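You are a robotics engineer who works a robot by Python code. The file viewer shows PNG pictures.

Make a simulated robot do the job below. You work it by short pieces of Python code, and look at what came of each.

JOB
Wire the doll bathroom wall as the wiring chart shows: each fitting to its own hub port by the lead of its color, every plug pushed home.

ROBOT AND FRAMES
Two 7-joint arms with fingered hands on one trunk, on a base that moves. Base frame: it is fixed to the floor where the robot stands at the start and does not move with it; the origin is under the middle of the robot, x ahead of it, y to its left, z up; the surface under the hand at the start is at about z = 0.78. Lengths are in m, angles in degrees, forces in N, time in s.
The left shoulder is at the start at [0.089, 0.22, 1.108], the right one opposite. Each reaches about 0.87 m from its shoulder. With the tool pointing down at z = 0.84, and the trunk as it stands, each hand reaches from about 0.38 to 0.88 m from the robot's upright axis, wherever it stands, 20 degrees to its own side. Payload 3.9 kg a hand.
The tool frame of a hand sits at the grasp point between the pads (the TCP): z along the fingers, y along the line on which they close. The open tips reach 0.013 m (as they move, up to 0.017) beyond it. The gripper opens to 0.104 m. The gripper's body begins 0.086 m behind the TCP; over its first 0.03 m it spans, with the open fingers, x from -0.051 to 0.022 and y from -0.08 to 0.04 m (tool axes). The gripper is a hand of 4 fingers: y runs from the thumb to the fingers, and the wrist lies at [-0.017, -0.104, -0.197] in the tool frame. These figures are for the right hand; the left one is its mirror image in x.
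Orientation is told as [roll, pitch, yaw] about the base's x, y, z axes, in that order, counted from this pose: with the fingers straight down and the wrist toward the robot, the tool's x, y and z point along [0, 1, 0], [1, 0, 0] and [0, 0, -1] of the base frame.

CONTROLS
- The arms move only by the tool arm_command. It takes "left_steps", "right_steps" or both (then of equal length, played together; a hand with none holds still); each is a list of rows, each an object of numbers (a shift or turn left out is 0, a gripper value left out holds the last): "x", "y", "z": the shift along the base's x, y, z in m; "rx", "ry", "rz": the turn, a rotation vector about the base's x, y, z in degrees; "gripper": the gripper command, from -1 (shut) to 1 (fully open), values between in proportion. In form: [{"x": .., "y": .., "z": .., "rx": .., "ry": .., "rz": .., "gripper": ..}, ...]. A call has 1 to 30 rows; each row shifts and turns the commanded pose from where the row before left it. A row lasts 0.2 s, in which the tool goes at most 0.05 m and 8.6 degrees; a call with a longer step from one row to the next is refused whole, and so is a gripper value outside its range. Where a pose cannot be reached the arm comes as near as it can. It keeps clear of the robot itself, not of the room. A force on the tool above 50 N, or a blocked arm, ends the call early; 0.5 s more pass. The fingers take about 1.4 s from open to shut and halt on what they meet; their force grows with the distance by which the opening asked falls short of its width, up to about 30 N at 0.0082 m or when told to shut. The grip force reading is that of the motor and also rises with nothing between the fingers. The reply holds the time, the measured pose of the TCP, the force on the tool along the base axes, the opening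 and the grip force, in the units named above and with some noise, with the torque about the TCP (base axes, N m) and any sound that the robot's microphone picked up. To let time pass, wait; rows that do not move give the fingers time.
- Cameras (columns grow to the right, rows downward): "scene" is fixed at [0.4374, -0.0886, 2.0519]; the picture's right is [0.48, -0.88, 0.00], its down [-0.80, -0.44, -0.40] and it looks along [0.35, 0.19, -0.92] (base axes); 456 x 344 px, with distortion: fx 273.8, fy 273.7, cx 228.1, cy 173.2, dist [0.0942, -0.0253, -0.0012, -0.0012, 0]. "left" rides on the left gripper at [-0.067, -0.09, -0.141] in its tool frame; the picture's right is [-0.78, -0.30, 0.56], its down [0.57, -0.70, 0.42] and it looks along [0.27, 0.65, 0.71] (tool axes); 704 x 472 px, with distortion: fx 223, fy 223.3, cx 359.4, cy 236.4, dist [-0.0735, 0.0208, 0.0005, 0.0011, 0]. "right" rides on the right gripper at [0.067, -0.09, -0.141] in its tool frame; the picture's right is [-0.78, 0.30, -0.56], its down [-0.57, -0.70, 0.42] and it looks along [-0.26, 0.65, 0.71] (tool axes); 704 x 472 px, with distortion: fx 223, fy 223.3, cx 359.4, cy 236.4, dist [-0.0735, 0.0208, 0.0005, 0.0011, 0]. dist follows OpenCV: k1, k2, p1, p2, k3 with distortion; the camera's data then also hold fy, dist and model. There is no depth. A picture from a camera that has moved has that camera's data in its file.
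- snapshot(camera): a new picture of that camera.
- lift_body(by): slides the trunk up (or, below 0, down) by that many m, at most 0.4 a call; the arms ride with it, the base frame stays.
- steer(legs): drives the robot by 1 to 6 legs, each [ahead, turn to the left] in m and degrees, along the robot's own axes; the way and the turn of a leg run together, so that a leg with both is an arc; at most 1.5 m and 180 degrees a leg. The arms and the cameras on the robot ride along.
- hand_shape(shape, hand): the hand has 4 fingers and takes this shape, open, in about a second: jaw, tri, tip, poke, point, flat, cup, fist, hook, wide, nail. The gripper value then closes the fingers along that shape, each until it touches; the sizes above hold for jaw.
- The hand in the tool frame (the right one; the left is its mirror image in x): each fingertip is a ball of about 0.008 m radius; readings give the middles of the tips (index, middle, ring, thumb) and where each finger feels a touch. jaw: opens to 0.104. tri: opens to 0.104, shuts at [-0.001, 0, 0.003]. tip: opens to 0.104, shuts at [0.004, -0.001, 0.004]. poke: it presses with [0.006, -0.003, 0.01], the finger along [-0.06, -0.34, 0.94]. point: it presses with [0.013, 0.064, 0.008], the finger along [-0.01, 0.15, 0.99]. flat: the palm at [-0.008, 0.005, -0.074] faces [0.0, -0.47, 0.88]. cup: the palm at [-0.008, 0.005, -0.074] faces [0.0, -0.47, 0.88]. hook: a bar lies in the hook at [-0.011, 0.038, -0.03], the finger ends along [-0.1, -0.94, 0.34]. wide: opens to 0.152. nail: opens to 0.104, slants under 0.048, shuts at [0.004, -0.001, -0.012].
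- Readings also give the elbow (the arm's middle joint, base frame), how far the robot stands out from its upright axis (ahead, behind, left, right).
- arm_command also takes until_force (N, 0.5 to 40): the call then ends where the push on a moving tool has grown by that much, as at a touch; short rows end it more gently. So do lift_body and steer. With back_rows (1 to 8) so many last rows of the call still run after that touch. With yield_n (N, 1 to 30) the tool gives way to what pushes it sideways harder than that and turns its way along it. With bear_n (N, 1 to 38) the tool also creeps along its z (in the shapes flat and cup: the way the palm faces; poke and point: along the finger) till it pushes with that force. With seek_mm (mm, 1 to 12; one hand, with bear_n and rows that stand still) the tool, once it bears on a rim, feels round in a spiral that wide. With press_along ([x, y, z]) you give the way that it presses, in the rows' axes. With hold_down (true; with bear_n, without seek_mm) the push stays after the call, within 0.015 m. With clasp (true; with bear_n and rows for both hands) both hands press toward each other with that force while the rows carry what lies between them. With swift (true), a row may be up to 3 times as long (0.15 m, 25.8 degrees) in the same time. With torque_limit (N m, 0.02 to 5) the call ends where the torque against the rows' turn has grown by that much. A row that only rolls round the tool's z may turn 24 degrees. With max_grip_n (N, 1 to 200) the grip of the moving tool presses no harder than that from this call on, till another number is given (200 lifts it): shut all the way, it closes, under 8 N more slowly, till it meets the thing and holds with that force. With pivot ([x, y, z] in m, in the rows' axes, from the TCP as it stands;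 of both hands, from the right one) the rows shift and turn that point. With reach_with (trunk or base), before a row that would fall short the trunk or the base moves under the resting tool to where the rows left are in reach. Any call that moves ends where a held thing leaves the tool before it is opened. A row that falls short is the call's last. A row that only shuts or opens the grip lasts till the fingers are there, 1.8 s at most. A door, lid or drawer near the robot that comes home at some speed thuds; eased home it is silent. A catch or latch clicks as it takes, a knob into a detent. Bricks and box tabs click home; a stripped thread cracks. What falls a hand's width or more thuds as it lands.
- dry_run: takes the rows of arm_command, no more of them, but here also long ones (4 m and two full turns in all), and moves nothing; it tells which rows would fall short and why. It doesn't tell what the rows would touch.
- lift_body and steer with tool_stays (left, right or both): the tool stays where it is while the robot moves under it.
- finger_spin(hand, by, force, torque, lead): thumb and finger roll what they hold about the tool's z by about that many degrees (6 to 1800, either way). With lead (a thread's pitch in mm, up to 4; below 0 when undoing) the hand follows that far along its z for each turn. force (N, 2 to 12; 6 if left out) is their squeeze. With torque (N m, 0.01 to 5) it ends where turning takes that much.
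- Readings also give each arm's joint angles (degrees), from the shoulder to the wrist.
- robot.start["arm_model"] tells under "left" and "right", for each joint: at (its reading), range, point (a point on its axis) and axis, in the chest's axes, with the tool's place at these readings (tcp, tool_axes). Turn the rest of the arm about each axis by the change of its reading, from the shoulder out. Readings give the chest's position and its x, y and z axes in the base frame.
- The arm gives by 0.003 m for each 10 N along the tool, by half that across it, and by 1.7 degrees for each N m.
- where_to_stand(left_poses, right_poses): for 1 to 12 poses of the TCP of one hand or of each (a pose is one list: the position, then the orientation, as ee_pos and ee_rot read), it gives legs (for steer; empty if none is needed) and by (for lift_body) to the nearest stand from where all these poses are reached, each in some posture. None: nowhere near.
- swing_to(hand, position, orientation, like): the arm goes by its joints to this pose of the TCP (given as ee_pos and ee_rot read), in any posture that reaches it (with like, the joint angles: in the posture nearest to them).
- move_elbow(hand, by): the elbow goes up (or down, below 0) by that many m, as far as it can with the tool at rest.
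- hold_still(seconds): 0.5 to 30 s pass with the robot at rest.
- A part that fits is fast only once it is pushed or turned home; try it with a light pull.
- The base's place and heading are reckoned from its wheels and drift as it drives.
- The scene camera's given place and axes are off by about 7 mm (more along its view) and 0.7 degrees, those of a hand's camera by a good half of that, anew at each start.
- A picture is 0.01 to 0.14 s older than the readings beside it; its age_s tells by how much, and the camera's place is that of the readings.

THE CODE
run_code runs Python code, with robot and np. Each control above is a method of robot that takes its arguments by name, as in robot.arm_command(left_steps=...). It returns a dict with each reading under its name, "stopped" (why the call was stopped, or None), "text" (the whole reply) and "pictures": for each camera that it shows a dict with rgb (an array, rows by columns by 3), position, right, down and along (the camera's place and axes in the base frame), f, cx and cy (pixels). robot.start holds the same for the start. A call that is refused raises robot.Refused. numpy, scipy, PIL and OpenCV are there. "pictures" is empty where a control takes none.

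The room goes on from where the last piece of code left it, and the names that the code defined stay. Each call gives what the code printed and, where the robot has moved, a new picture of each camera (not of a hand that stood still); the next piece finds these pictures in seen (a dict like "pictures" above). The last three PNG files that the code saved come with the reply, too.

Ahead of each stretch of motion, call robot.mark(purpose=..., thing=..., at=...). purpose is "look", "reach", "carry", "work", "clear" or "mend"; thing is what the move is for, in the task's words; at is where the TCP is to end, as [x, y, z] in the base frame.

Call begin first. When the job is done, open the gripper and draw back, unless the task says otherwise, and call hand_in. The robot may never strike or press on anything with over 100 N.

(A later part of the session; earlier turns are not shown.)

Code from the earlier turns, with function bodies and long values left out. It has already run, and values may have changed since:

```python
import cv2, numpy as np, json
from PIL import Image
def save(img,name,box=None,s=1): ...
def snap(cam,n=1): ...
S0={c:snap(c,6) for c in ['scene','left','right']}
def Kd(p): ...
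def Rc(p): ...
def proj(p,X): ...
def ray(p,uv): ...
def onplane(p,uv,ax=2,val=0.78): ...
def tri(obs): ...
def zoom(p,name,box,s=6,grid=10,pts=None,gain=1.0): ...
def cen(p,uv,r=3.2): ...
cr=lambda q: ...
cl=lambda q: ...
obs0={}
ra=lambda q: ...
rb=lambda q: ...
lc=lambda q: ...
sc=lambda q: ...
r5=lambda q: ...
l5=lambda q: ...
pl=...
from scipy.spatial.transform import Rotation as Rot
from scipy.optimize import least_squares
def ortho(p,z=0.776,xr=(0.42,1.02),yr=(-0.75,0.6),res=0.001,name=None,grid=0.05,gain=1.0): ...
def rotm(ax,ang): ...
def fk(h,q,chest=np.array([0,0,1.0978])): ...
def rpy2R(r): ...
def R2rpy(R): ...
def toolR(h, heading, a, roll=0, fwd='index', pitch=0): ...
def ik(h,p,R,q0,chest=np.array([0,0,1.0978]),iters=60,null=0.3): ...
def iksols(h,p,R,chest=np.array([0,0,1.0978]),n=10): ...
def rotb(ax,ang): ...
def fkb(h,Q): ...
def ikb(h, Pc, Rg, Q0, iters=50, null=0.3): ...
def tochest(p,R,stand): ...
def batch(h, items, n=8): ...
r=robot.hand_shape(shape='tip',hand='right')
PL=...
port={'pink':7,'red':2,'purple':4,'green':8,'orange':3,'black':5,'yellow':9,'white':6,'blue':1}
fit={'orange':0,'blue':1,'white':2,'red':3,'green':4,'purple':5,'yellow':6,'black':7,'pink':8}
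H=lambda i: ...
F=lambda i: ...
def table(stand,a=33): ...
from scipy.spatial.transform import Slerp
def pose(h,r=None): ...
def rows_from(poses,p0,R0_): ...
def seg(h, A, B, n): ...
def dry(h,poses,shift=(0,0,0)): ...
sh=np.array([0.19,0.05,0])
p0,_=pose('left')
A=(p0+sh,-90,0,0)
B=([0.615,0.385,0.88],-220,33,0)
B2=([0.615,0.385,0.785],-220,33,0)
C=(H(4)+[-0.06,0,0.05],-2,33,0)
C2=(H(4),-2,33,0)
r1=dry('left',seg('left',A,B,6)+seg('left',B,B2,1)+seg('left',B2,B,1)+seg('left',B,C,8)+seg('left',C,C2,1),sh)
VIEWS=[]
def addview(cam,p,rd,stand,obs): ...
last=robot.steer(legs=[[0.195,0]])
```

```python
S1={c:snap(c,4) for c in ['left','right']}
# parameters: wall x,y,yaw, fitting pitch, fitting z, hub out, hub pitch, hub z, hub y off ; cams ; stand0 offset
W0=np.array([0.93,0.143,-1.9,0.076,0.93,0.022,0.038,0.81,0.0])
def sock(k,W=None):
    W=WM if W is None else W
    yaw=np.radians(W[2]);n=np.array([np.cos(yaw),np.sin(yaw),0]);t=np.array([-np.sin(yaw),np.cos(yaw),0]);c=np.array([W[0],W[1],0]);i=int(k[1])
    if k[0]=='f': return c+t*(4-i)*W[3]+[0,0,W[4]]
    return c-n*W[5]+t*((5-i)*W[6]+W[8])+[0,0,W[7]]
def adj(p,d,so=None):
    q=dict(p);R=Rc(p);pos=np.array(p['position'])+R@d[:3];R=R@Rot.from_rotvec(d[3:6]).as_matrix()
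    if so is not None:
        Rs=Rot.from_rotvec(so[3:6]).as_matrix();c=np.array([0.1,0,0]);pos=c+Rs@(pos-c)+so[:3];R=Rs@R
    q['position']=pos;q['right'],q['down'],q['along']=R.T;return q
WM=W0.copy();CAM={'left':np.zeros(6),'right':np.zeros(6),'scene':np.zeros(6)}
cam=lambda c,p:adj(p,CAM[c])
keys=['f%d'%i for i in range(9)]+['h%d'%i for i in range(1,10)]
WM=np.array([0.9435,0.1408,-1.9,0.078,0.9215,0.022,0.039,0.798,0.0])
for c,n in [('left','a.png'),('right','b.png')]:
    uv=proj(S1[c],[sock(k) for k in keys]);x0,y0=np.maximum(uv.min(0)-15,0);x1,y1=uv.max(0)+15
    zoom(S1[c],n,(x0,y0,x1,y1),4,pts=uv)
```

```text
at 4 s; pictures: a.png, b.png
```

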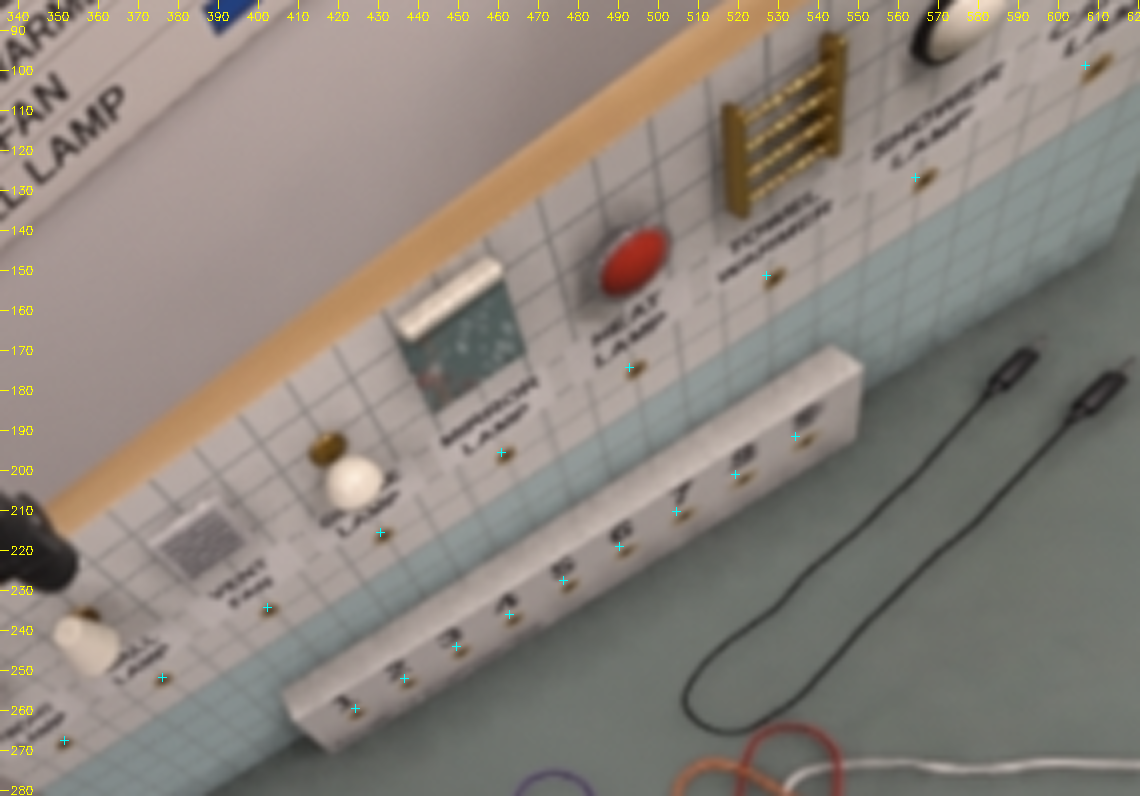

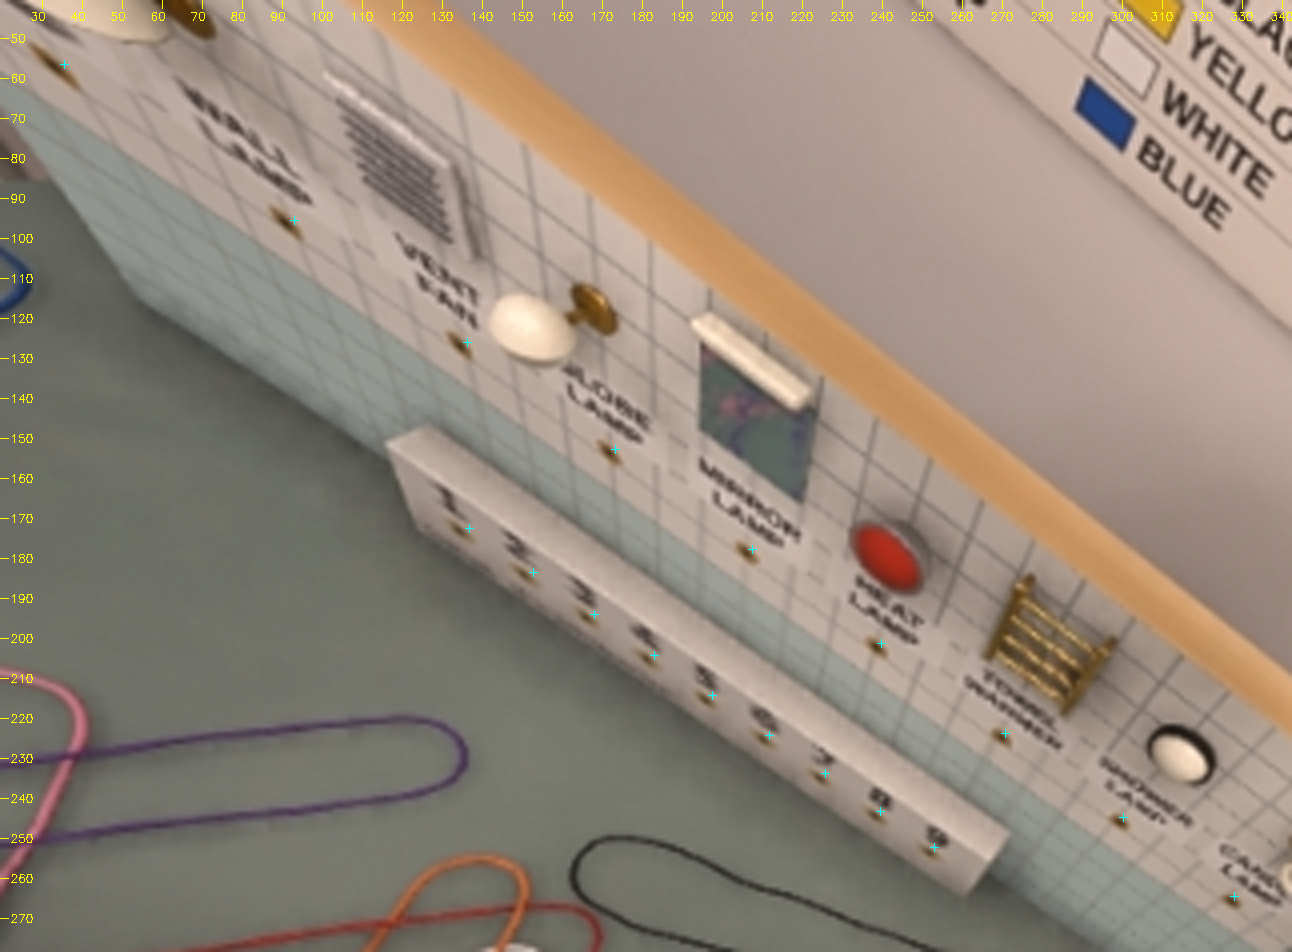

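```python
def wallax(W=None):
    W=WM if W is None else W
    yaw=np.radians(W[2]);return np.array([np.cos(yaw),np.sin(yaw),0]),np.array([-np.sin(yaw),np.cos(yaw),0]),np.array([0,0,1.])
def patch(p,c,e1,e2,half=(0.014,0.014),res=0.00025,img=None):
    a=np.arange(-half[0],half[0]+res/2,res);b=np.arange(-half[1],half[1]+res/2,res);A,B=np.meshgrid(a,b)
    Wp=c+A.reshape(-1,1)*e1+B.reshape(-1,1)*e2;uv=proj(p,Wp).astype(np.float32)
    im=cv2.remap((p['rgb'] if img is None else img).astype(np.float32),uv[:,0].reshape(A.shape),uv[:,1].reshape(A.shape),cv2.INTER_CUBIC)
    return im,A,B
def infov(p,X,m=8):
    c=(np.array(X)-np.array(p['position']))@Rc(p)
    if c[2]<0.02 or np.hypot(c[0],c[1])/c[2]>2.1: return False
    u,v=proj(p,X)[0];return m<u<p['rgb'].shape[1]-m and m<v<p['rgb'].shape[0]-m
def findsock(p,k,search=0.008):
    n,t,u=wallax();c=sock(k)
    if not infov(p,c): return None
    im,A,B=patch(p,c,-t,-u,(0.02,0.02),0.0005)
    s=im.sum(2)+20
    ch=(im[...,0]-im[...,2])/s;ch-=np.median(ch)
    g=cv2.GaussianBlur(ch,(0,0),4);g[np.hypot(A,B)>search]=-1
    j=np.unravel_index(g.argmax(),g.shape);a,b=A[j],B[j];pk=g[j]
    if pk<0.04: return None
    for it in range(6):
        d=np.hypot(A-a,B-b);ring=(d>0.007)&(d<0.0095);bg=np.median(im[...,2][ring])
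        w=np.clip((bg-im[...,2])/bg-0.12,0,None)*np.clip((0.0062-d)/0.001,0,1)
        if w.sum()<5: return None
        a,b=(w*A).sum()/w.sum(),(w*B).sum()/w.sum()
    if bg<55 or np.hypot(a-A[j],b-B[j])>0.003 or np.percentile(im[...,2][ring],12)<0.62*bg: return None
    return proj(p,c-t*a-u*b)[0]
def detect(p,ks=keys,search=0.008):
    o={}
    for k in ks:
        q=findsock(p,k,search)
        if q is not None:o[k]=q
    return o
VIEWS=[]
for st,S,rd in [(0,S0,robot.start),(1,S1,last)]:
    for c in ['left','right']:
        addview(c,S[c],rd,st,detect(S[c]));print(st,c,list(VIEWS[-1]['obs']))
SO=np.zeros(6)
def BA(verbose=True,vs=(0.0003,0.06)):
    global WM,SO
    nv=len(VIEWS)
    def un(x): return x[:9],{'left':x[9:15],'right':x[15:21]},x[21:27],x[27:].reshape(nv,6)
    def res(x,split=False):
        W,C,so,dv=un(x);out=[]
        for v,d in zip(VIEWS,dv):
            if not v['obs']: out.append(np.zeros(0));continue
            p=adj(v['p'],C[v['cam']]+d,so if v['stand']==0 else None)
            out.append((proj(p,[sock(k,W) for k in v['obs']])-np.array(list(v['obs'].values()))).ravel()/0.25)
        if split:return out
        sg=np.r_[[0.0025]*3,[np.radians(0.3)]*3]
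        out+=[C['left']/sg,C['right']/sg,so/np.r_[0.003,0.002,0.001,0.002,0.002,0.003],(dv/np.r_[[vs[0]]*3,[np.radians(vs[1])]*3]).ravel()]
        return np.concatenate(out)
    x0=np.r_[WM,CAM['left'],CAM['right'],SO,np.zeros(6*nv)]
    s=least_squares(res,x0,loss='soft_l1',f_scale=2,x_scale='jac')
    W,C,so,dv=un(s.x);WM=W.copy();CAM.update(C);SO=so.copy()
    sd=np.sqrt(np.diag(np.linalg.inv(s.jac.T@s.jac)))
    if verbose:
        print('wall',W.round(4),'+-',sd[:9].round(4))
        for i,c in enumerate(['left','right']):print(c,(C[c][:3]*1000).round(1),np.degrees(C[c][3:]).round(2),'+-',(sd[9+6*i:12+6*i]*1000).round(1),np.degrees(sd[12+6*i:15+6*i]).round(2))
        print('so',(so[:3]*1000).round(1),np.degrees(so[3:]).round(2))
        print('rms px',[round(float(np.sqrt((o**2).mean()))*0.25,2) if len(o) else None for o in res(s.x,True)])
        print('dv',[(round(float(np.linalg.norm(d[:3]))*1000,1),round(float(np.degrees(np.linalg.norm(d[3:]))),2)) for d in dv])
BA()
for k,(a,b,c) in pl.items():
    X,e=tri([(adj(S0['right'],CAM['right'],SO),a),(adj(S0['left'],CAM['left'],SO),b)]);print(k,X.round(4),e)
```

```text
0 left ['f1', 'f2', 'f3', 'f4', 'f5', 'f6', 'f7', 'f8', 'h1', 'h2', 'h3', 'h4', 'h5', 'h6', 'h7', 'h8', 'h9']
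0 right ['f0', 'f1', 'f2', 'f3', 'f4', 'f5', 'f6', 'f7', 'f8', 'h1', 'h2', 'h3', 'h4', 'h5', 'h6', 'h7', 'h8', 'h9']
1 left ['f0', 'f1', 'f2', 'f3', 'f4', 'f5', 'f6', 'f7', 'f8', 'h1', 'h2']
1 right ['f0', 'f1', 'f2', 'f3', 'f4', 'f5', 'f6', 'f7', 'f8']
wall [ 9.3440e-01  1.3980e-01 -1.9705e+00  7.6600e-02  9.3040e-01  2.3900e-02
  3.8300e-02  8.1120e-01 -1.0000e-04] +- [3.800e-03 2.200e-03 2.155e-01 8.000e-04 5.100e-03 8.000e-04 4.000e-04
 6.300e-03 2.000e-04]
left [0.9 0.3 0.4] [ 0.18  0.09 -0.22] +- [2.2 2.2 1.9] [0.22 0.17 0.17]
right [ 0.2 -0.8 -0.7] [ 0.01 -0.2   0.09] +- [2.2 2.1 1.9] [0.22 0.17 0.17]
so [-0.9  0.7  0.2] [-0.01 -0.06 -0.07]
rms px [0.04, 0.04, 0.04, 0.05]
dv [(0.0, 0.02), (0.0, 0.03), (0.1, 0.01), (0.0, 0.02)]
blue1 [0.6759 0.4517 0.7836] [array([ 0.1, -0.1]), array([0., 0.])]
blue2 [0.6909 0.4177 0.7828] [array([-0.1,  0.1]), array([-0. , -0.1])]
pur1 [0.6293 0.3952 0.7839] [array([ 0.2, -0.1]), array([0.1, 0.1])]
pur2 [0.6038 0.3618 0.7858] [array([ 0.3, -0.2]), array([0.2, 0.2])]
red1 [0.6053 0.3042 0.7858] [array([ 0.3, -0.3]), array([0.2, 0.2])]
red2 [0.5773 0.2775 0.7847] [array([ 0.4, -0.4]), array([0.3, 0.3])]
pink1 [0.5387 0.2011 0.7837] [array([-0.1,  0.1]), array([-0.1, -0.1])]
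pink2 [0.5609 0.17   0.7846] [array([-0.3,  0.3]), array([-0.3, -0.3])]
or1 [0.5269 0.0897 0.7831] [array([-0.1,  0.1]), array([-0.1, -0.1])]
or2 [0.5418 0.0543 0.7839] [array([-0.1,  0.2]), array([-0.2, -0.2])]
wh1 [ 0.5921 -0.0894  0.7846] [array([-0.1,  0.1]), array([-0.2, -0.1])]
wh2 [ 0.6238 -0.1084  0.7875] [array([-0.1,  0.2]), array([-0.2, -0.1])]
bl1 [ 0.8833 -0.1204  0.7885] [array([-0.1,  0.2]), array([-0.1, -0.1])]
bl2 [ 0.8462 -0.1309  0.7879] [array([-0.,  0.]), array([-0., -0.])]
at 4 s; pictures: none, as the robot has not moved
```

```python
CH=np.array(last['chest position'])
PL={'blue':([0.685,0.435],-160),'purple':([0.615,0.38],140-360),'red':([0.59,0.29],138-360),'pink':([0.55,0.185],-148),'orange':([0.535,0.07],-162),'white':([0.605,-0.10],-120),'black':([0.86,-0.125],-76),'yellow':([0.73,-0.18],136),'green':([0.67,-0.33],62)}
def track(h,q,poses):
    out=[]
    for w in poses:
        q,e,mg,pts=ik(h,np.array(w[0]),w[1],q,CH,iters=14,null=0.15)
        out.append((q.copy(),e,mg,pts))
    return out
n_,t_,u_=wallax()
def cyc(h,k,s,a=33,roll=0):
    p,hd=PL[k];P0=(np.r_[p,0.86],hd,a,0);P1=(np.r_[p,0.785],hd,a,0);C0=(sock(s)-0.08*n_+[0,0,0.03],-2,a,roll);C1=(sock(s)-0.018*n_,-2,a,roll)
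    return P0,P1,C0,C1
seq=[('black','h5'),('black','f7'),('purple','h4'),('pink','h7'),('white','h6'),('red','h2'),('orange','h3'),('blue','h1'),('blue','f1'),('orange','f0'),('red','f3'),('white','f2'),('purple','f5'),('pink','f8')]
for name,q in [('B',np.array(last['left_joint angles'])),('A',np.array([89,16,-97,57,-123,35,-69.]))]:
    cur=(pose('left')[0],-90,0,0) if name=='B' else cyc('left','black','h5')[0]
    for k,s in seq:
        P0,P1,C0,C1=cyc('left',k,s)
        o1=track('left',q,seg('left',cur,P0,12)+seg('left',P0,P1,2));o2=track('left',o1[-1][0],seg('left',P1,P0,2)+seg('left',P0,C0,12)+seg('left',C0,C1,2));o=o1+o2
        q=o[-1][0];cur=C1
        print(name,k,s,'err %.4f'%max(x[1] for x in o),'mg %d'%min(x[2] for x in o),'elbow min z %.2f'%min(x[3][3,2] for x in o),o1[-1][0].round().astype(int),q.round().astype(int))
```

```text
B black h5 err 0.0000 mg 10 elbow min z 0.86 [ 56  20 -69  79  18 -53 109] [ 37  -2 -22  69 -34 -94 125]
B black f7 err 0.0033 mg 0 elbow min z 0.87 [ 42   7 -49  76   7 -58  89] [ 94 -17 -77  17  44 -94 151]
B purple h4 err 1.3183 mg 0 elbow min z 1.06 [ 43 147  69   2 111  49 172] [ -66  147   87    2  164 -115 -104]
B pink h7 err 0.9390 mg 0 elbow min z 1.24 [ -66  147   79    2  164 -115 -143] [ -66  147   70    2  164 -115 -172]
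B white h6 err 1.0152 mg 0 elbow min z 1.24 [ -66  147   81    2  164 -115 -157] [ -66  147   69    2  164 -115 -172]
B red h2 err 0.9585 mg 0 elbow min z 1.23 [ -66  147   69    2  164 -115 -172] [ -66  147   45   95   62  -61 -172]
B orange h3 err 0.3398 mg 0 elbow min z 1.21 [ -66  134   70  124  -21   33 -172] [ -66  147   48   97   63  -65 -172]
B blue h1 err 0.5176 mg 0 elbow min z 1.20 [ -66  138   51   53    1   99 -172] [ -66  147   41   94   61  -57 -172]
B blue f1 err 0.5176 mg 0 elbow min z 1.20 [ -66  138   51   53    1   99 -172] [-66 147  53  63 -98  58 -45]
B orange f0 err 0.3398 mg 0 elbow min z 1.19 [ -66  134   70  124  -21   33 -172] [-66 147  44  56 -89  49 -55]
B red f3 err 0.5521 mg 0 elbow min z 1.21 [ -66  142   70   84  -25   91 -172] [ -66  147   57   93   71  -73 -172]
B white f2 err 0.2314 mg 0 elbow min z 1.23 [ -66  147   49  112  -56  -13 -152] [ -66  147   49   90   70  -66 -172]
B purple f5 err 0.5980 mg 0 elbow min z 1.22 [ -66  140   67   69  -23  103 -172] [ -66  147   68   95   75  -86 -172]
B pink f8 err 0.5866 mg 0 elbow min z 1.21 [ -66  126   50  111   -7   46 -172] [ -66  147   79   95   85  -99 -155]
A black h5 err 0.0000 mg 31 elbow min z 1.11 [  89   24  -98   66 -126   35  -65] [  95   32 -108   66 -116   78  -19]
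A black f7 err 0.0568 mg 0 elbow min z 1.11 [  90   23 -100   66 -125   34  -64] [ 102  -19  -97    2 -109   87  -47]
A purple h4 err 0.6532 mg 0 elbow min z 0.92 [  59   33  -43    2 -107  115 -172] [  78   41  -82   72 -137   88  -27]
A pink h7 err 0.1885 mg 0 elbow min z 0.88 [  -3   43   -2  104  -90   89 -172] [  90   22  -96   57 -123   86  -21]
A white h6 err 0.0000 mg 20 elbow min z 1.11 [  82   49  -97  111 -127   20  -96] [  94   27 -105   62 -116   81  -19]
A red h2 err 0.1900 mg 0 elbow min z 1.14 [ 117   31 -147   88 -164  -80 -124] [  88   49 -102   75 -124   74  -24]
A orange h3 err 0.1648 mg 0 elbow min z 0.89 [  12   42  -26  105  -90   82 -172] [  77   46  -83   75 -136   84  -29]
A blue h1 err 0.4580 mg 0 elbow min z 0.94 [  57   47  -13    2 -104  107 -172] [  67   55  -70   78 -144   82  -37]
A blue f1 err 0.4584 mg 0 elbow min z 0.95 [  57   47  -12    2 -105  107 -172] [  70   64  -61   74 -138   82  -54]
A orange f0 err 0.1648 mg 0 elbow min z 0.89 [  12   42  -26  105  -90   83 -172] [  64   68  -54   69 -138   75  -63]
A red f3 err 0.6119 mg 0 elbow min z 0.93 [  51   37  -53   37  -90  115 -172] [  86   50  -77   73 -131   90  -39]
A white f2 err 0.0000 mg 16 elbow min z 1.09 [  76   50  -92  111 -124   23 -103] [  92   59  -91   74 -123   79  -40]
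A purple f5 err 0.6547 mg 0 elbow min z 0.93 [  62   33  -23    2 -125  115 -172] [  98   26  -90   56 -120   92  -31]
A pink f8 err 0.1885 mg 0 elbow min z 0.88 [  -3   43   -2  104  -90   89 -172] [  93  -17  -31   19 -164  100  -40]
at 4 s; pictures: none, as the robot has not moved
```

```python
def chain(h,cur,items):
    ps=[]
    for k,s in items:
        P0,P1,C0,C1=cyc(h,k,s)
        n1=int(abs(P0[1]-cur[1])//70)+1;n2=int(abs(P0[1]+2)//70)+1
        ps+=seg(h,cur,P0,n1)+seg(h,P0,P1,1)+seg(h,P1,P0,1)+seg(h,P0,C0,n2)+seg(h,C0,C1,1);cur=C1
    return ps
cur=(pose('left')[0],-90,0,0)
for items in [[('black','h5'),('black','f7')],[('black','h5'),('purple','h4')],[('black','h5'),('pink','h7')],[('black','h5'),('blue','h1')],[('black','h5'),('orange','h3')],[('purple','h4'),('pink','h7')]]:
    ps=chain('left',cur,items)
    try: print(items,len(ps),dry('left',ps)['text'].split('\nleft fingertips')[0])
    except robot.Refused as e: print(items,e)
```

```text
[('black', 'h5'), ('black', 'f7')] 13 left hand would fall short: row 13 (row 13: the arm would meet the robot's body; short by 0.006 m and 0.0 degrees; no clear posture reaches the last pose from here; it does with the base 0.1 m ahead and 0.0 to the left; it does with the tool turned by [-9.0, -10.0, -6.0] degrees about the base axes; with reach_with the robot looks for a place from which the rows are in reach)
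[('black', 'h5'), ('purple', 'h4')] 17 every row is in reach
[('black', 'h5'), ('pink', 'h7')] 15 every row is in reach
[('black', 'h5'), ('blue', 'h1')] 15 every row is in reach
[('black', 'h5'), ('orange', 'h3')] 15 every row is in reach
[('purple', 'h4'), ('pink', 'h7')] 18 every row is in reach
at 4 s; pictures: scene
```

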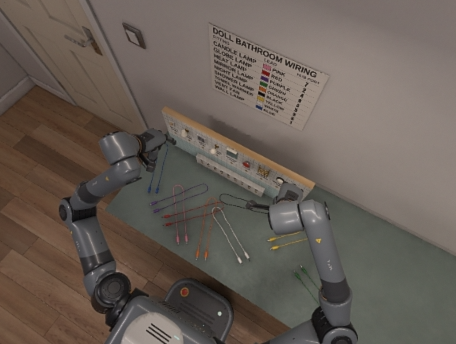

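```python
def gcmd(o): return float(np.clip(-1+2*o/0.104,-1,1))
def smooth(ps,Rs,gs=None,vmax=0.04,wmax=7.5,n=None,ease=True,corner=0.0):
    # polyline of poses -> rows of near-even length, eased at both ends
    ps=np.array(ps,float);RR=Rot.from_matrix(np.array(Rs))
    L=np.maximum(np.linalg.norm(np.diff(ps,axis=0),axis=1)/vmax,np.degrees((RR[1:]*RR[:-1].inv()).magnitude())/wmax)+1e-6
    s=np.r_[0,np.cumsum(L)];tot=s[-1]
    if n is None: n=max(1,int(np.ceil(tot+(1.0 if ease and tot>2 else 0))))
    w=np.ones(n)
    if ease and n>3: w[0]=w[-1]=0.5
    tt=np.minimum(np.cumsum(w)/w.sum()*tot,tot);sl=Slerp(s,RR)
    out=[]
    for t in tt:
        out.append((np.array([np.interp(t,s,ps[:,i]) for i in range(3)]),sl(t).as_matrix(),None if gs is None else float(np.interp(t,s,gs))))
    return out
def spline(h,keysl,m=60):
    # keys: (pos,heading,a,roll[,pitch]); corner-cut (Chaikin) path, densely sampled
    K=np.array([np.r_[k[0],k[1:4],(k[4] if len(k)>4 else 0)] for k in keysl],float)
    for it in range(3):
        if len(K)<3:break
        N=[K[0]]
        for i in range(len(K)-1):
            if i>0:N.append(0.75*K[i]+0.25*K[i+1])
            if i<len(K)-2:N.append(0.25*K[i]+0.75*K[i+1])
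        N.append(K[-1]);K=np.array(N)
    D=[K[0]]
    for i in range(len(K)-1):
        nn=int(np.abs(K[i+1,3:]-K[i,3:]).max()//10)+1
        for t in np.linspace(0,1,nn+1)[1:]:D.append((1-t)*K[i]+t*K[i+1])
    return [d[:3] for d in D],[toolR(h,d[3],d[4],d[5],pitch=d[6]) for d in D]
def params(h,R,near=None):
    # heading,a,roll of a tool orientation is not unique; take the level direction in the tool's xz plane
    s=1 if h=='right' else -1;x=s*R[:,0];z=R[:,2]
    a=np.arctan2(x[2],-z[2]);d=np.cos(a)*x+np.sin(a)*z;u=np.sin(a)*x-np.cos(a)*z
    hd=np.degrees(np.arctan2(d[1],d[0]));roll=np.degrees(np.arctan2(np.cross([0,0,1],u)@d,u[2]))
    if near is not None: hd+=360*np.round((near-hd)/360)
    return hd,np.degrees(a),roll
HD={'left':-90.,'right':90.}
def cur(h):
    p,R=pose(h);hd,a,ro=params(h,R,HD[h]);return (p,hd,a,ro)
def plan(h,keysl,g=None,**kw):
    ps,Rs=spline(h,[cur(h)]+list(keysl))
    ws=smooth(ps,Rs,**kw)
    return [(p,R,g) for p,R,_ in ws]
def brief(r,hs=('left','right')):
    print('t',r['t'],'stopped',r['stopped'])
    known=('t:','left_','right_','trunk travel','robot x','stands out','chest')
    ex=[l for l in r['text'].split('\n') if not l.startswith(known)]
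    if ex:print(ex)
    for h in hs:
        print(h,{k[len(h)+1:]:v for k,v in r.items() if k.startswith(h+'_') and k not in(h+'_shape',)})
    print('chest',r['chest position'],r['robot x, y, heading'])
def run(left=None,right=None,quiet=False,**kw):
    global last
    args={}
    for h,ws in [('left',left),('right',right)]:
        if ws is not None: args[h+'_steps']=rows_from(ws,*pose(h))
    n=max(len(v) for v in args.values())
    for v in args.values():
        v+= [dict(x=0.)]*(n-len(v))
    r=robot.arm_command(**args,**kw);last=r
    for h,ws in [('left',left),('right',right)]:
        if ws is not None:
            hd=HD[h]
            for w in ws: hd=params(h,w[1],hd)[0]
            HD[h]=hd
    if not quiet: brief(r,[h for h,ws in [('left',left),('right',right)] if ws is not None])
    return r
def check(left=None,right=None):
    args={}
    for h,ws in [('left',left),('right',right)]:
        if ws is not None: args[h+'_steps']=rows_from(ws,*pose(h))
    n=max(len(v) for v in args.values())
    for v in args.values(): v+= [dict(x=0.)]*(n-len(v))
    t=robot.dry_run(**args)['text'];t='\n'.join(l for l in t.split('\n') if 'fingertips at' not in l)
    return t
pr=cam('right',S1['right'])
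print(onplane(pr,[(313,417),(326,405),(273,351),(277,369)],2,0.785).round(4))
L=plan('left',[([0.76,0.08,0.96],-80,25,0)],g=gcmd(0.026))
Rr=plan('right',[([0.70,-0.33,1.12],80,12,0),([0.64,-0.39,0.90],62,33,0)],g=gcmd(0.026))
print(len(L),len(Rr),check(L,Rr))
```

```text
[[ 0.6607 -0.3283  0.785 ]
 [ 0.6912 -0.3498  0.785 ]
 [ 0.7441 -0.1776  0.785 ]
 [ 0.7156 -0.2046  0.785 ]]
10 13 every row is in reach
at 4 s; pictures: scene
```

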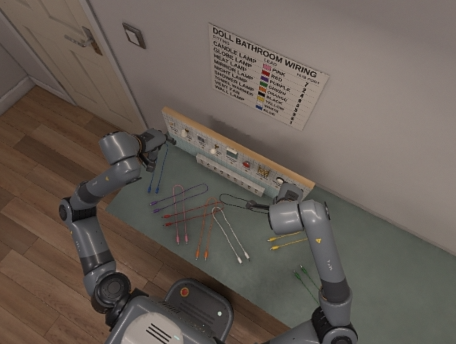

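```python
robot.mark(purpose='reach',thing='black lead plug',at=[0.846,-0.131,0.787])
L=plan('left',[([0.76,0.08,0.96],-80,25,0)],g=gcmd(0.026),n=13)
r=run(L,Rr)
def look(h,n=3,add=True,ks=keys):
    p=snap(h,n)
    if add:
        o=detect(cam(h,p),ks);addview(h,p,last,1,o);print(h,list(o))
    return p
pL=look('left')
BA()
```

```text
t 6.9 stopped None
["left joints allow a turn about the tool's z of: [240.0, -90.0]", "right joints allow a turn about the tool's z of: [0.0, 0.0]"]
left {'ee_pos': [0.7587, 0.0781, 0.96], 'ee_rot': [-25.0, 0.0, 10.1], 'ft_force': [-0.3, -0.2, -0.1], 'wrist_torque': [0.0, -0.03, -0.01], 'opening': 0.0273, 'grip_force': 0.0, 'fingertips': [[-0.008, 0.0205, 0.0045], [0.011, -0.0033, -0.0463], [0.0295, -0.0072, -0.0538], [-0.0002, -0.021, 0.0027]], 'joint angles': [43.5, 57.0, -38.6, 129.1, 44.3, -78.4, 87.5], 'elbow': [0.4569, 0.4292, 1.0046]}
right {'ee_pos': [0.6385, -0.3886, 0.902], 'ee_rot': [32.9, -0.2, -27.8], 'ft_force': [-0.5, -0.1, -0.1], 'wrist_torque': [0.0, 0.02, -0.03], 'opening': 0.0275, 'grip_force': 0.1, 'fingertips': [[0.0093, 0.0199, 0.0036], [-0.0104, -0.0026, -0.0459], [-0.0293, -0.0076, -0.0536], [0.0005, -0.0214, 0.0036]], 'joint angles': [74.1, 133.7, -108.2, 124.6, -53.5, 11.5, -167.8], 'elbow': [0.1808, -0.4715, 1.2107]}
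chest [0.195, -0.0003, 1.0973] [0.1965, -0.0004, 0.0]
left ['f0', 'f5', 'f6', 'f7', 'f8', 'h7', 'h8', 'h9']
wall [ 0.9291  0.1378 -2.0833  0.0759  0.9307  0.0242  0.038   0.8128 -0.    ] +- [0.002  0.0021 0.1428 0.0003 0.0026 0.0007 0.0002 0.0031 0.0002]
left [ 4.9 -0.1  0.7] [ 0.05  0.21 -0.08] +- [1.9 2.  1.9] [0.17 0.08 0.11]
right [-1.7  0.7  0.2] [-0.25 -0.3   0.11] +- [1.8 1.9 1.8] [0.17 0.16 0.13]
so [0.9 1.1 0.5] [-0.01 -0.07 -0.06]
rms px [0.05, 0.04, 0.05, 0.04, 0.04]
dv [(0.1, 0.02), (0.0, 0.04), (0.1, 0.04), (0.0, 0.03), (0.1, 0.03)]
at 7 s; pictures: scene, right, left
```

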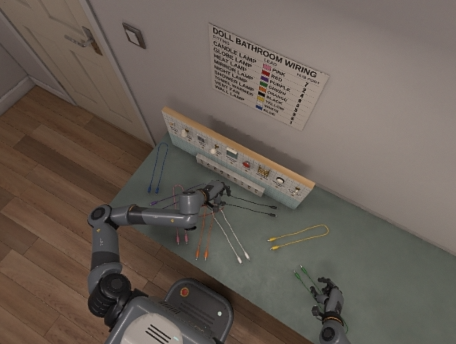

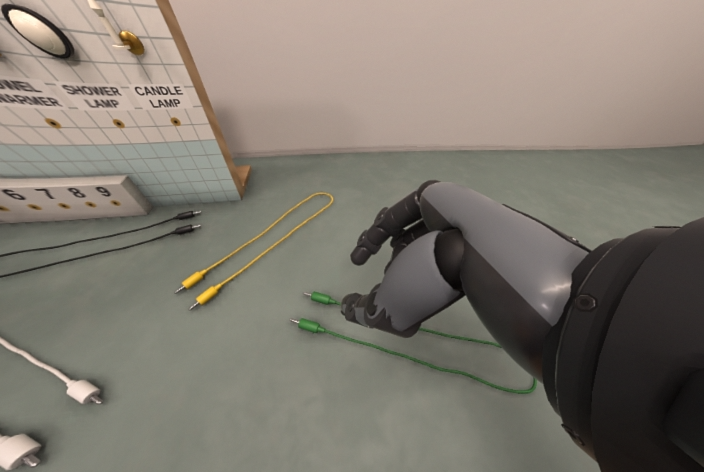

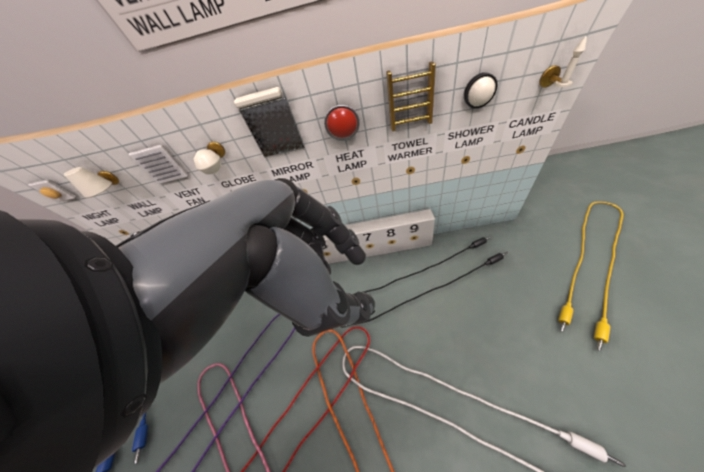

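```python
pR=look('right')
BA()
zoom(pR,'a.png',(150,190,370,345),6)
zoom(pL,'b.png',(440,200,650,360),6)
zoom(pR,'c.png',(0,0,270,240),4)
```

```text
right ['f6', 'f7', 'f8', 'h6', 'h7', 'h8', 'h9']
wall [ 9.2910e-01  1.3750e-01 -2.0502e+00  7.5900e-02  9.3030e-01  2.4300e-02
  3.8000e-02  8.1260e-01 -1.0000e-04] +- [1.90e-03 1.10e-03 1.28e-01 1.00e-04 1.30e-03 4.00e-04 1.00e-04 1.40e-03
 2.00e-04]
left [5.4 0.1 0.8] [ 0.06  0.2  -0.11] +- [1.2 1.3 1.8] [0.16 0.07 0.09]
right [-1.6  1.2  0.1] [-0.23 -0.28  0.07] +- [1.3 1.2 1.8] [0.14 0.12 0.11]
so [0.9 1.2 0.5] [-0.01 -0.07 -0.07]
rms px [0.05, 0.04, 0.05, 0.04, 0.05, 0.07]
dv [(0.1, 0.02), (0.0, 0.04), (0.1, 0.04), (0.0, 0.02), (0.1, 0.03), (0.0, 0.02)]
at 7 s; pictures: a.png, b.png, c.png
```

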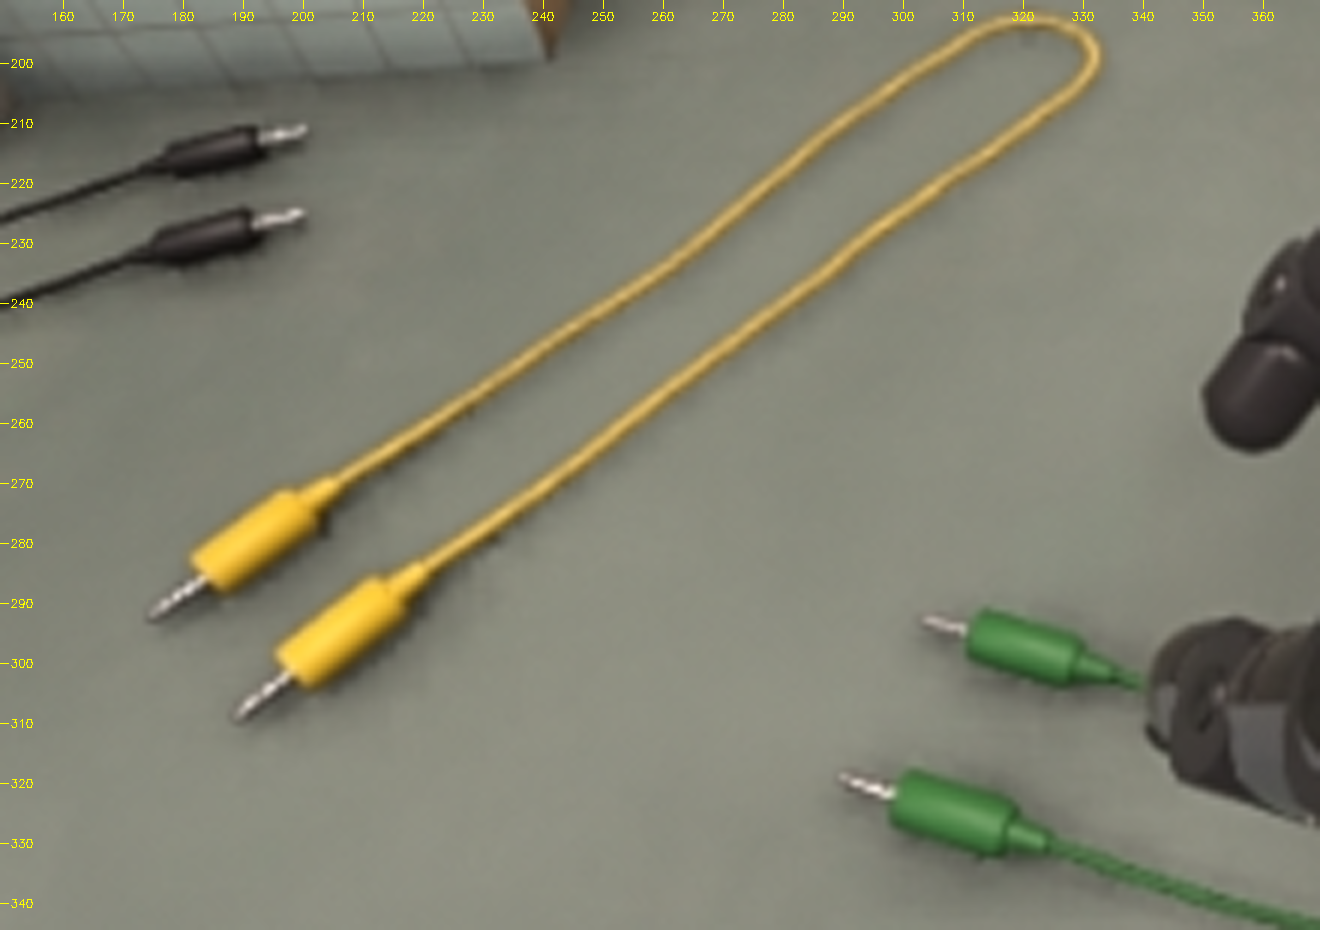

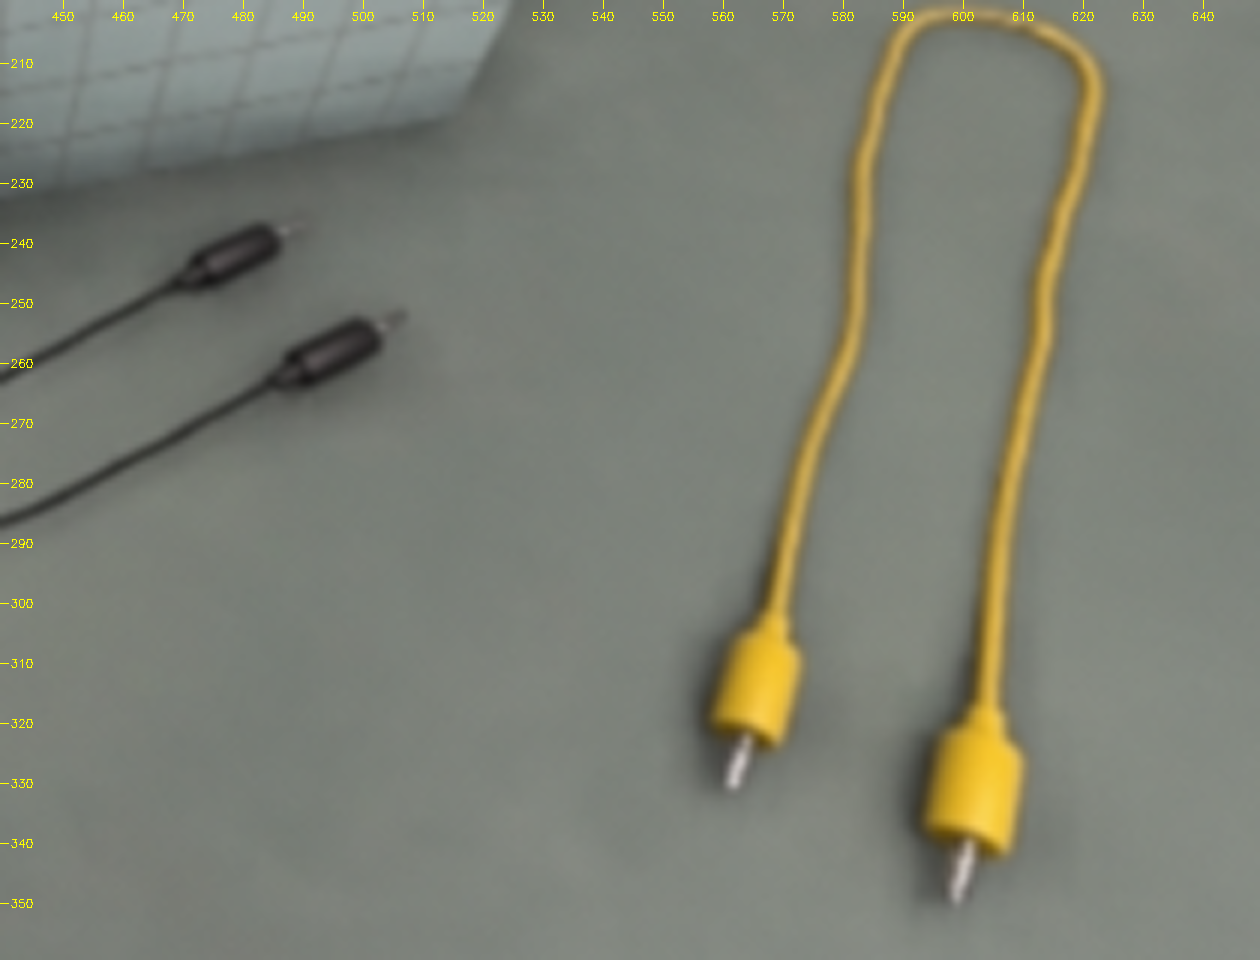

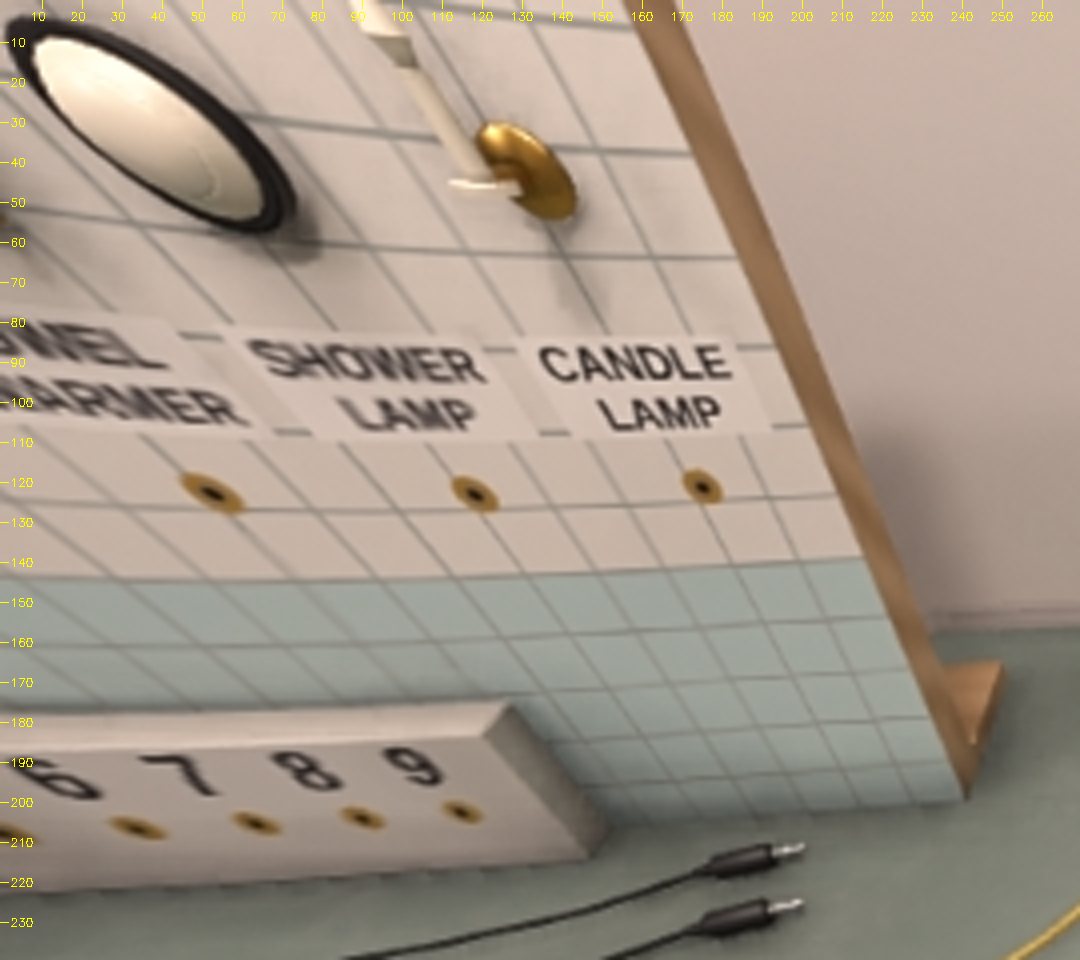

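```python
from scipy.ndimage import map_coordinates, gaussian_filter
DIM=dict(rb=0.0065,Lb=0.026,rp=0.00175,Lp=0.014,rs=0.003,Ls=0.009)
def dvec(hd,pt):
    hd=np.radians(hd);pt=np.radians(pt);return np.array([np.cos(hd)*np.cos(pt),np.sin(hd)*np.cos(pt),np.sin(pt)])
def outline(p,c,d,D=None):
    # c: middle of the body's front face. returns 3D points on the silhouette, a point further along the outline, and kinds
    D=D or DIM;o=np.array(p['position']);v=o-c;va=v@d;vp=v-va*d;dist=np.linalg.norm(vp);e1=vp/dist;e2=np.cross(d,e1)
    P_=[];T=[];Kd_=[]
    def side(r,s0,s1,n,kind):
        ph=np.arccos(r/dist)
        for sg in (1,-1):
            for s in np.linspace(s0,s1,n):
                P_.append(c+d*s+r*(np.cos(ph)*e1+sg*np.sin(ph)*e2));T.append(d*sg);Kd_.append(kind)
    side(D['rb'],-D['Lb']+0.002,-0.0015,14,0)
    side(D['rp'],0.004,D['Lp']-0.003,6,1)
    for s,sgn,kind in [(0,1,2),(-D['Lb'],-1,3)]:
        far=((va-s)*sgn>0)
        for ang in np.radians([-65,-55,-45,-35,35,45,55,65]):
            a=ang+(np.pi if far else 0)
            P_.append(c+d*s+D['rb']*(np.cos(a)*e1+np.sin(a)*e2));T.append(-np.sin(a)*e1+np.cos(a)*e2);Kd_.append(kind)
    return np.array(P_),np.array(T),np.array(Kd_)
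def edges(p,c,d,D,rng_,mask=None):
    P_,T,kd=outline(p,c,d,D);uv=proj(p,P_);t=proj(p,P_+T*1e-4)-uv;t/=np.linalg.norm(t,axis=1,keepdims=True);nr=np.c_[-t[:,1],t[:,0]]
    ss=np.arange(-rng_-1,rng_+1.01,0.125)
    img=p['rgb'].astype(np.float32)
    prof=0
    for k in (-0.6,0,0.6):
        q=(uv+t*k)[:,None]+nr[:,None]*ss[None,:,None]
        prof=prof+cv2.remap(img,q[...,0].astype(np.float32),q[...,1].astype(np.float32),cv2.INTER_CUBIC)/3
    prof=gaussian_filter(prof,(0,3,0));g=np.gradient(prof,axis=1)*8
    lum=g.mean(2,keepdims=True);gm=np.sqrt(((g-lum)**2).sum(2)*4+3*lum[...,0]**2)
    sig=np.where(kd==1,min(rng_,1.2),rng_)[:,None]
    sc_=gm*np.exp(-0.5*(ss[None]/sig)**2)
    ismax=np.zeros_like(gm,bool);ismax[:,1:-1]=(gm[:,1:-1]>=gm[:,:-2])&(gm[:,1:-1]>=gm[:,2:])
    sc_=sc_*ismax;j=sc_.argmax(1);ii=np.arange(len(j));w=np.clip(sc_[ii,j]/25,0,1)
    if mask is not None: w=w*(~mask(uv))
    return uv+nr*ss[j][:,None],nr,w,kd
def fitplug(views,x0,sig,D=None,free=(),masks=None,rngs=(3,2,1.5,1,1),pose=None):
    # x: cx,cy,cz,heading,pitch ; sig: prior sigmas around x0
    D=dict(D or DIM);x=np.r_[x0,[D[k] for k in free],np.zeros(len(views))].astype(float);x0=np.array(x0,float);sig=np.array(sig,float)
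    pose=pose or (lambda x,i:(x[:3],dvec(x[3],x[4])))
    def un(x):
        DD=dict(D);DD.update({k:x[5+i] for i,k in enumerate(free)});return DD
    for rg in rngs:
        E=[edges(p,*pose(x,i),un(x),rg,masks[i] if masks else None) for i,p in enumerate(views)]
        def res(x):
            out=[(x[:5]-x0)/sig,x[5+len(free):]/0.2]
            for i,(p,(q,nr,w,kd)) in enumerate(zip(views,E)):
                c,d=pose(x,i);P_,_,_=outline(p,c,d,un(x));uv=proj(p,P_)
                ctr=np.where((kd==1)[:,None],proj(p,c+d*0.007),proj(p,c-d*0.013));sg=np.sign(((uv-ctr)*nr).sum(1))
                out.append((((uv-q)*nr).sum(1)+sg*x[5+len(free)+i])*w*np.where(kd==1,0.5,1)/0.3)
            return np.concatenate(out)
        s=least_squares(res,x,loss='cauchy',f_scale=1.5,x_scale=np.r_[[0.001]*3,2,2,[0.001]*len(free),[0.3]*len(views)]);x=s.x
    sd=np.sqrt(np.diag(np.linalg.pinv(s.jac.T@s.jac)))
    return x[:5],un(x),sd[:5],E
def drawplug(p,c,d,D=None,half=32,s=7,extra=None,gain=1.0,E=None):
    D=D or DIM;ctr=proj(p,c-0.004*d)[0];x0,y0=int(ctr[0]-half),int(ctr[1]-half);x0=min(max(x0,0),p['rgb'].shape[1]-2*half);y0=min(max(y0,0),p['rgb'].shape[0]-2*half)
    im=zoom(p,None,(x0,y0,x0+2*half,y0+2*half),s,gain=gain)
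    f=lambda q:(int(round((q[0]-x0+0.5)*s-0.5)),int(round((q[1]-y0+0.5)*s-0.5)))
    P_,_,kd=outline(p,c,d,D)
    for q in proj(p,P_):cv2.circle(im,f(q),1,(0,255,255),-1)
    cv2.drawMarker(im,f(proj(p,c+d*D['Lp'])[0]),(255,0,255),cv2.MARKER_CROSS,7,1)
    if extra is not None:
        for q in proj(p,extra):cv2.drawMarker(im,f(q),(0,255,0),cv2.MARKER_TILTED_CROSS,7,1)
    return im
def sheet(ims,name,cols=3):
    h=max(i.shape[0] for i in ims);w=max(i.shape[1] for i in ims);rows=(len(ims)+cols-1)//cols
    S=np.zeros((rows*h,min(cols,len(ims))*w,3),np.uint8)
    for k,i in enumerate(ims):S[k//cols*h:k//cols*h+i.shape[0],k%cols*w:k%cols*w+i.shape[1]]=i
    Image.fromarray(S).save(name)
cL,cR=cam('left',pL),cam('right',pR)
a6=lambda q:np.array([150+q[0]/6-0.42,190+q[1]/6-0.42]);b6=lambda q:np.array([440+q[0]/6-0.42,200+q[1]/6-0.42])
ims=[]
PLUG={}
for k,(rf,rr,lf,lr) in {'yellow1':((208,574),(303,505),(746,731),(772,640)),'yellow2':((293,670),(390,590),(968,838),(983,742)),'black1':((260,142),(172,162),(274,236),(195,274)),'black2':((256,224),(160,250),(374,332),(290,374))}.items():
    f_,e1=tri([(cR,a6(rf)),(cL,b6(lf))]);r_,e2=tri([(cR,a6(rr)),(cL,b6(lr))]);d=f_-r_
    x,D,sd,E=fitplug([cL,cR],np.r_[f_,np.degrees(np.arctan2(d[1],d[0])),0],[0.004]*3+[8,8],free=('rb','Lb'))
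    print(k,x.round(4),sd.round(4),round(D['rb'],5),round(D['Lb'],5));PLUG[k]=x
    ims+=[drawplug(q,x[:3],dvec(x[3],x[4]),D,half=24) for q in (cL,cR)]
sheet(ims,'a.png',4)
print('candle dish',tri([(cR,(121,46)),(cL,(563,82))]))
print('wall top',onplane(cL,[(350,53),(560,8)],0,0.927))
print('globe',tri([(cam('right',S1['right']),(152.7,122.5)),(cam('left',S1['left']),(424,203))]))
print('wall lamp',tri([(cam('right',S1['right']),(33,33)),(cam('left',S1['left']),(357,243))]))
```

```text
yellow1 [  0.7308  -0.1669   0.7885 134.1848  -0.47  ] [1.000e-04 2.000e-04 1.000e-04 4.022e-01 6.550e-01] 0.00596 0.02358
code19:11: RuntimeWarning: invalid value encountered in arccos
  ph=np.arccos(r/dist)
yellow2 [  0.7035  -0.1928   0.7884 133.9826   0.1391] [1.000e-04 1.000e-04 1.000e-04 3.311e-01 5.542e-01] 0.00638 0.02481
black1 [  0.8826  -0.1329   0.7871 -75.347    1.3473] [3.0000e-04 2.0000e-04 3.0000e-04 1.5391e+00 1.7405e+00] 0.00602 0.02198
black2 [  0.8458  -0.1426   0.787  -74.9261   0.5274] [2.0000e-04 2.0000e-04 3.0000e-04 1.1363e+00 1.5146e+00] 0.00593 0.02188
candle dish (array([ 0.89707792, -0.16540884,  1.01570896]), [array([-0.1, -0.2]), array([-0.1,  0.2])])
wall top [[ 0.927       0.04005421  1.07201034]
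 [ 0.927      -0.15592356  1.06797258]]
globe (array([0.90311091, 0.21324576, 1.02016149]), [array([-0.,  0.]), array([-0., -0.])])
wall lamp (array([0.91224061, 0.36308576, 1.02638813]), [array([ 0.6, -1.5]), array([0.7, 0.8])])
at 7 s; pictures: a.png
```

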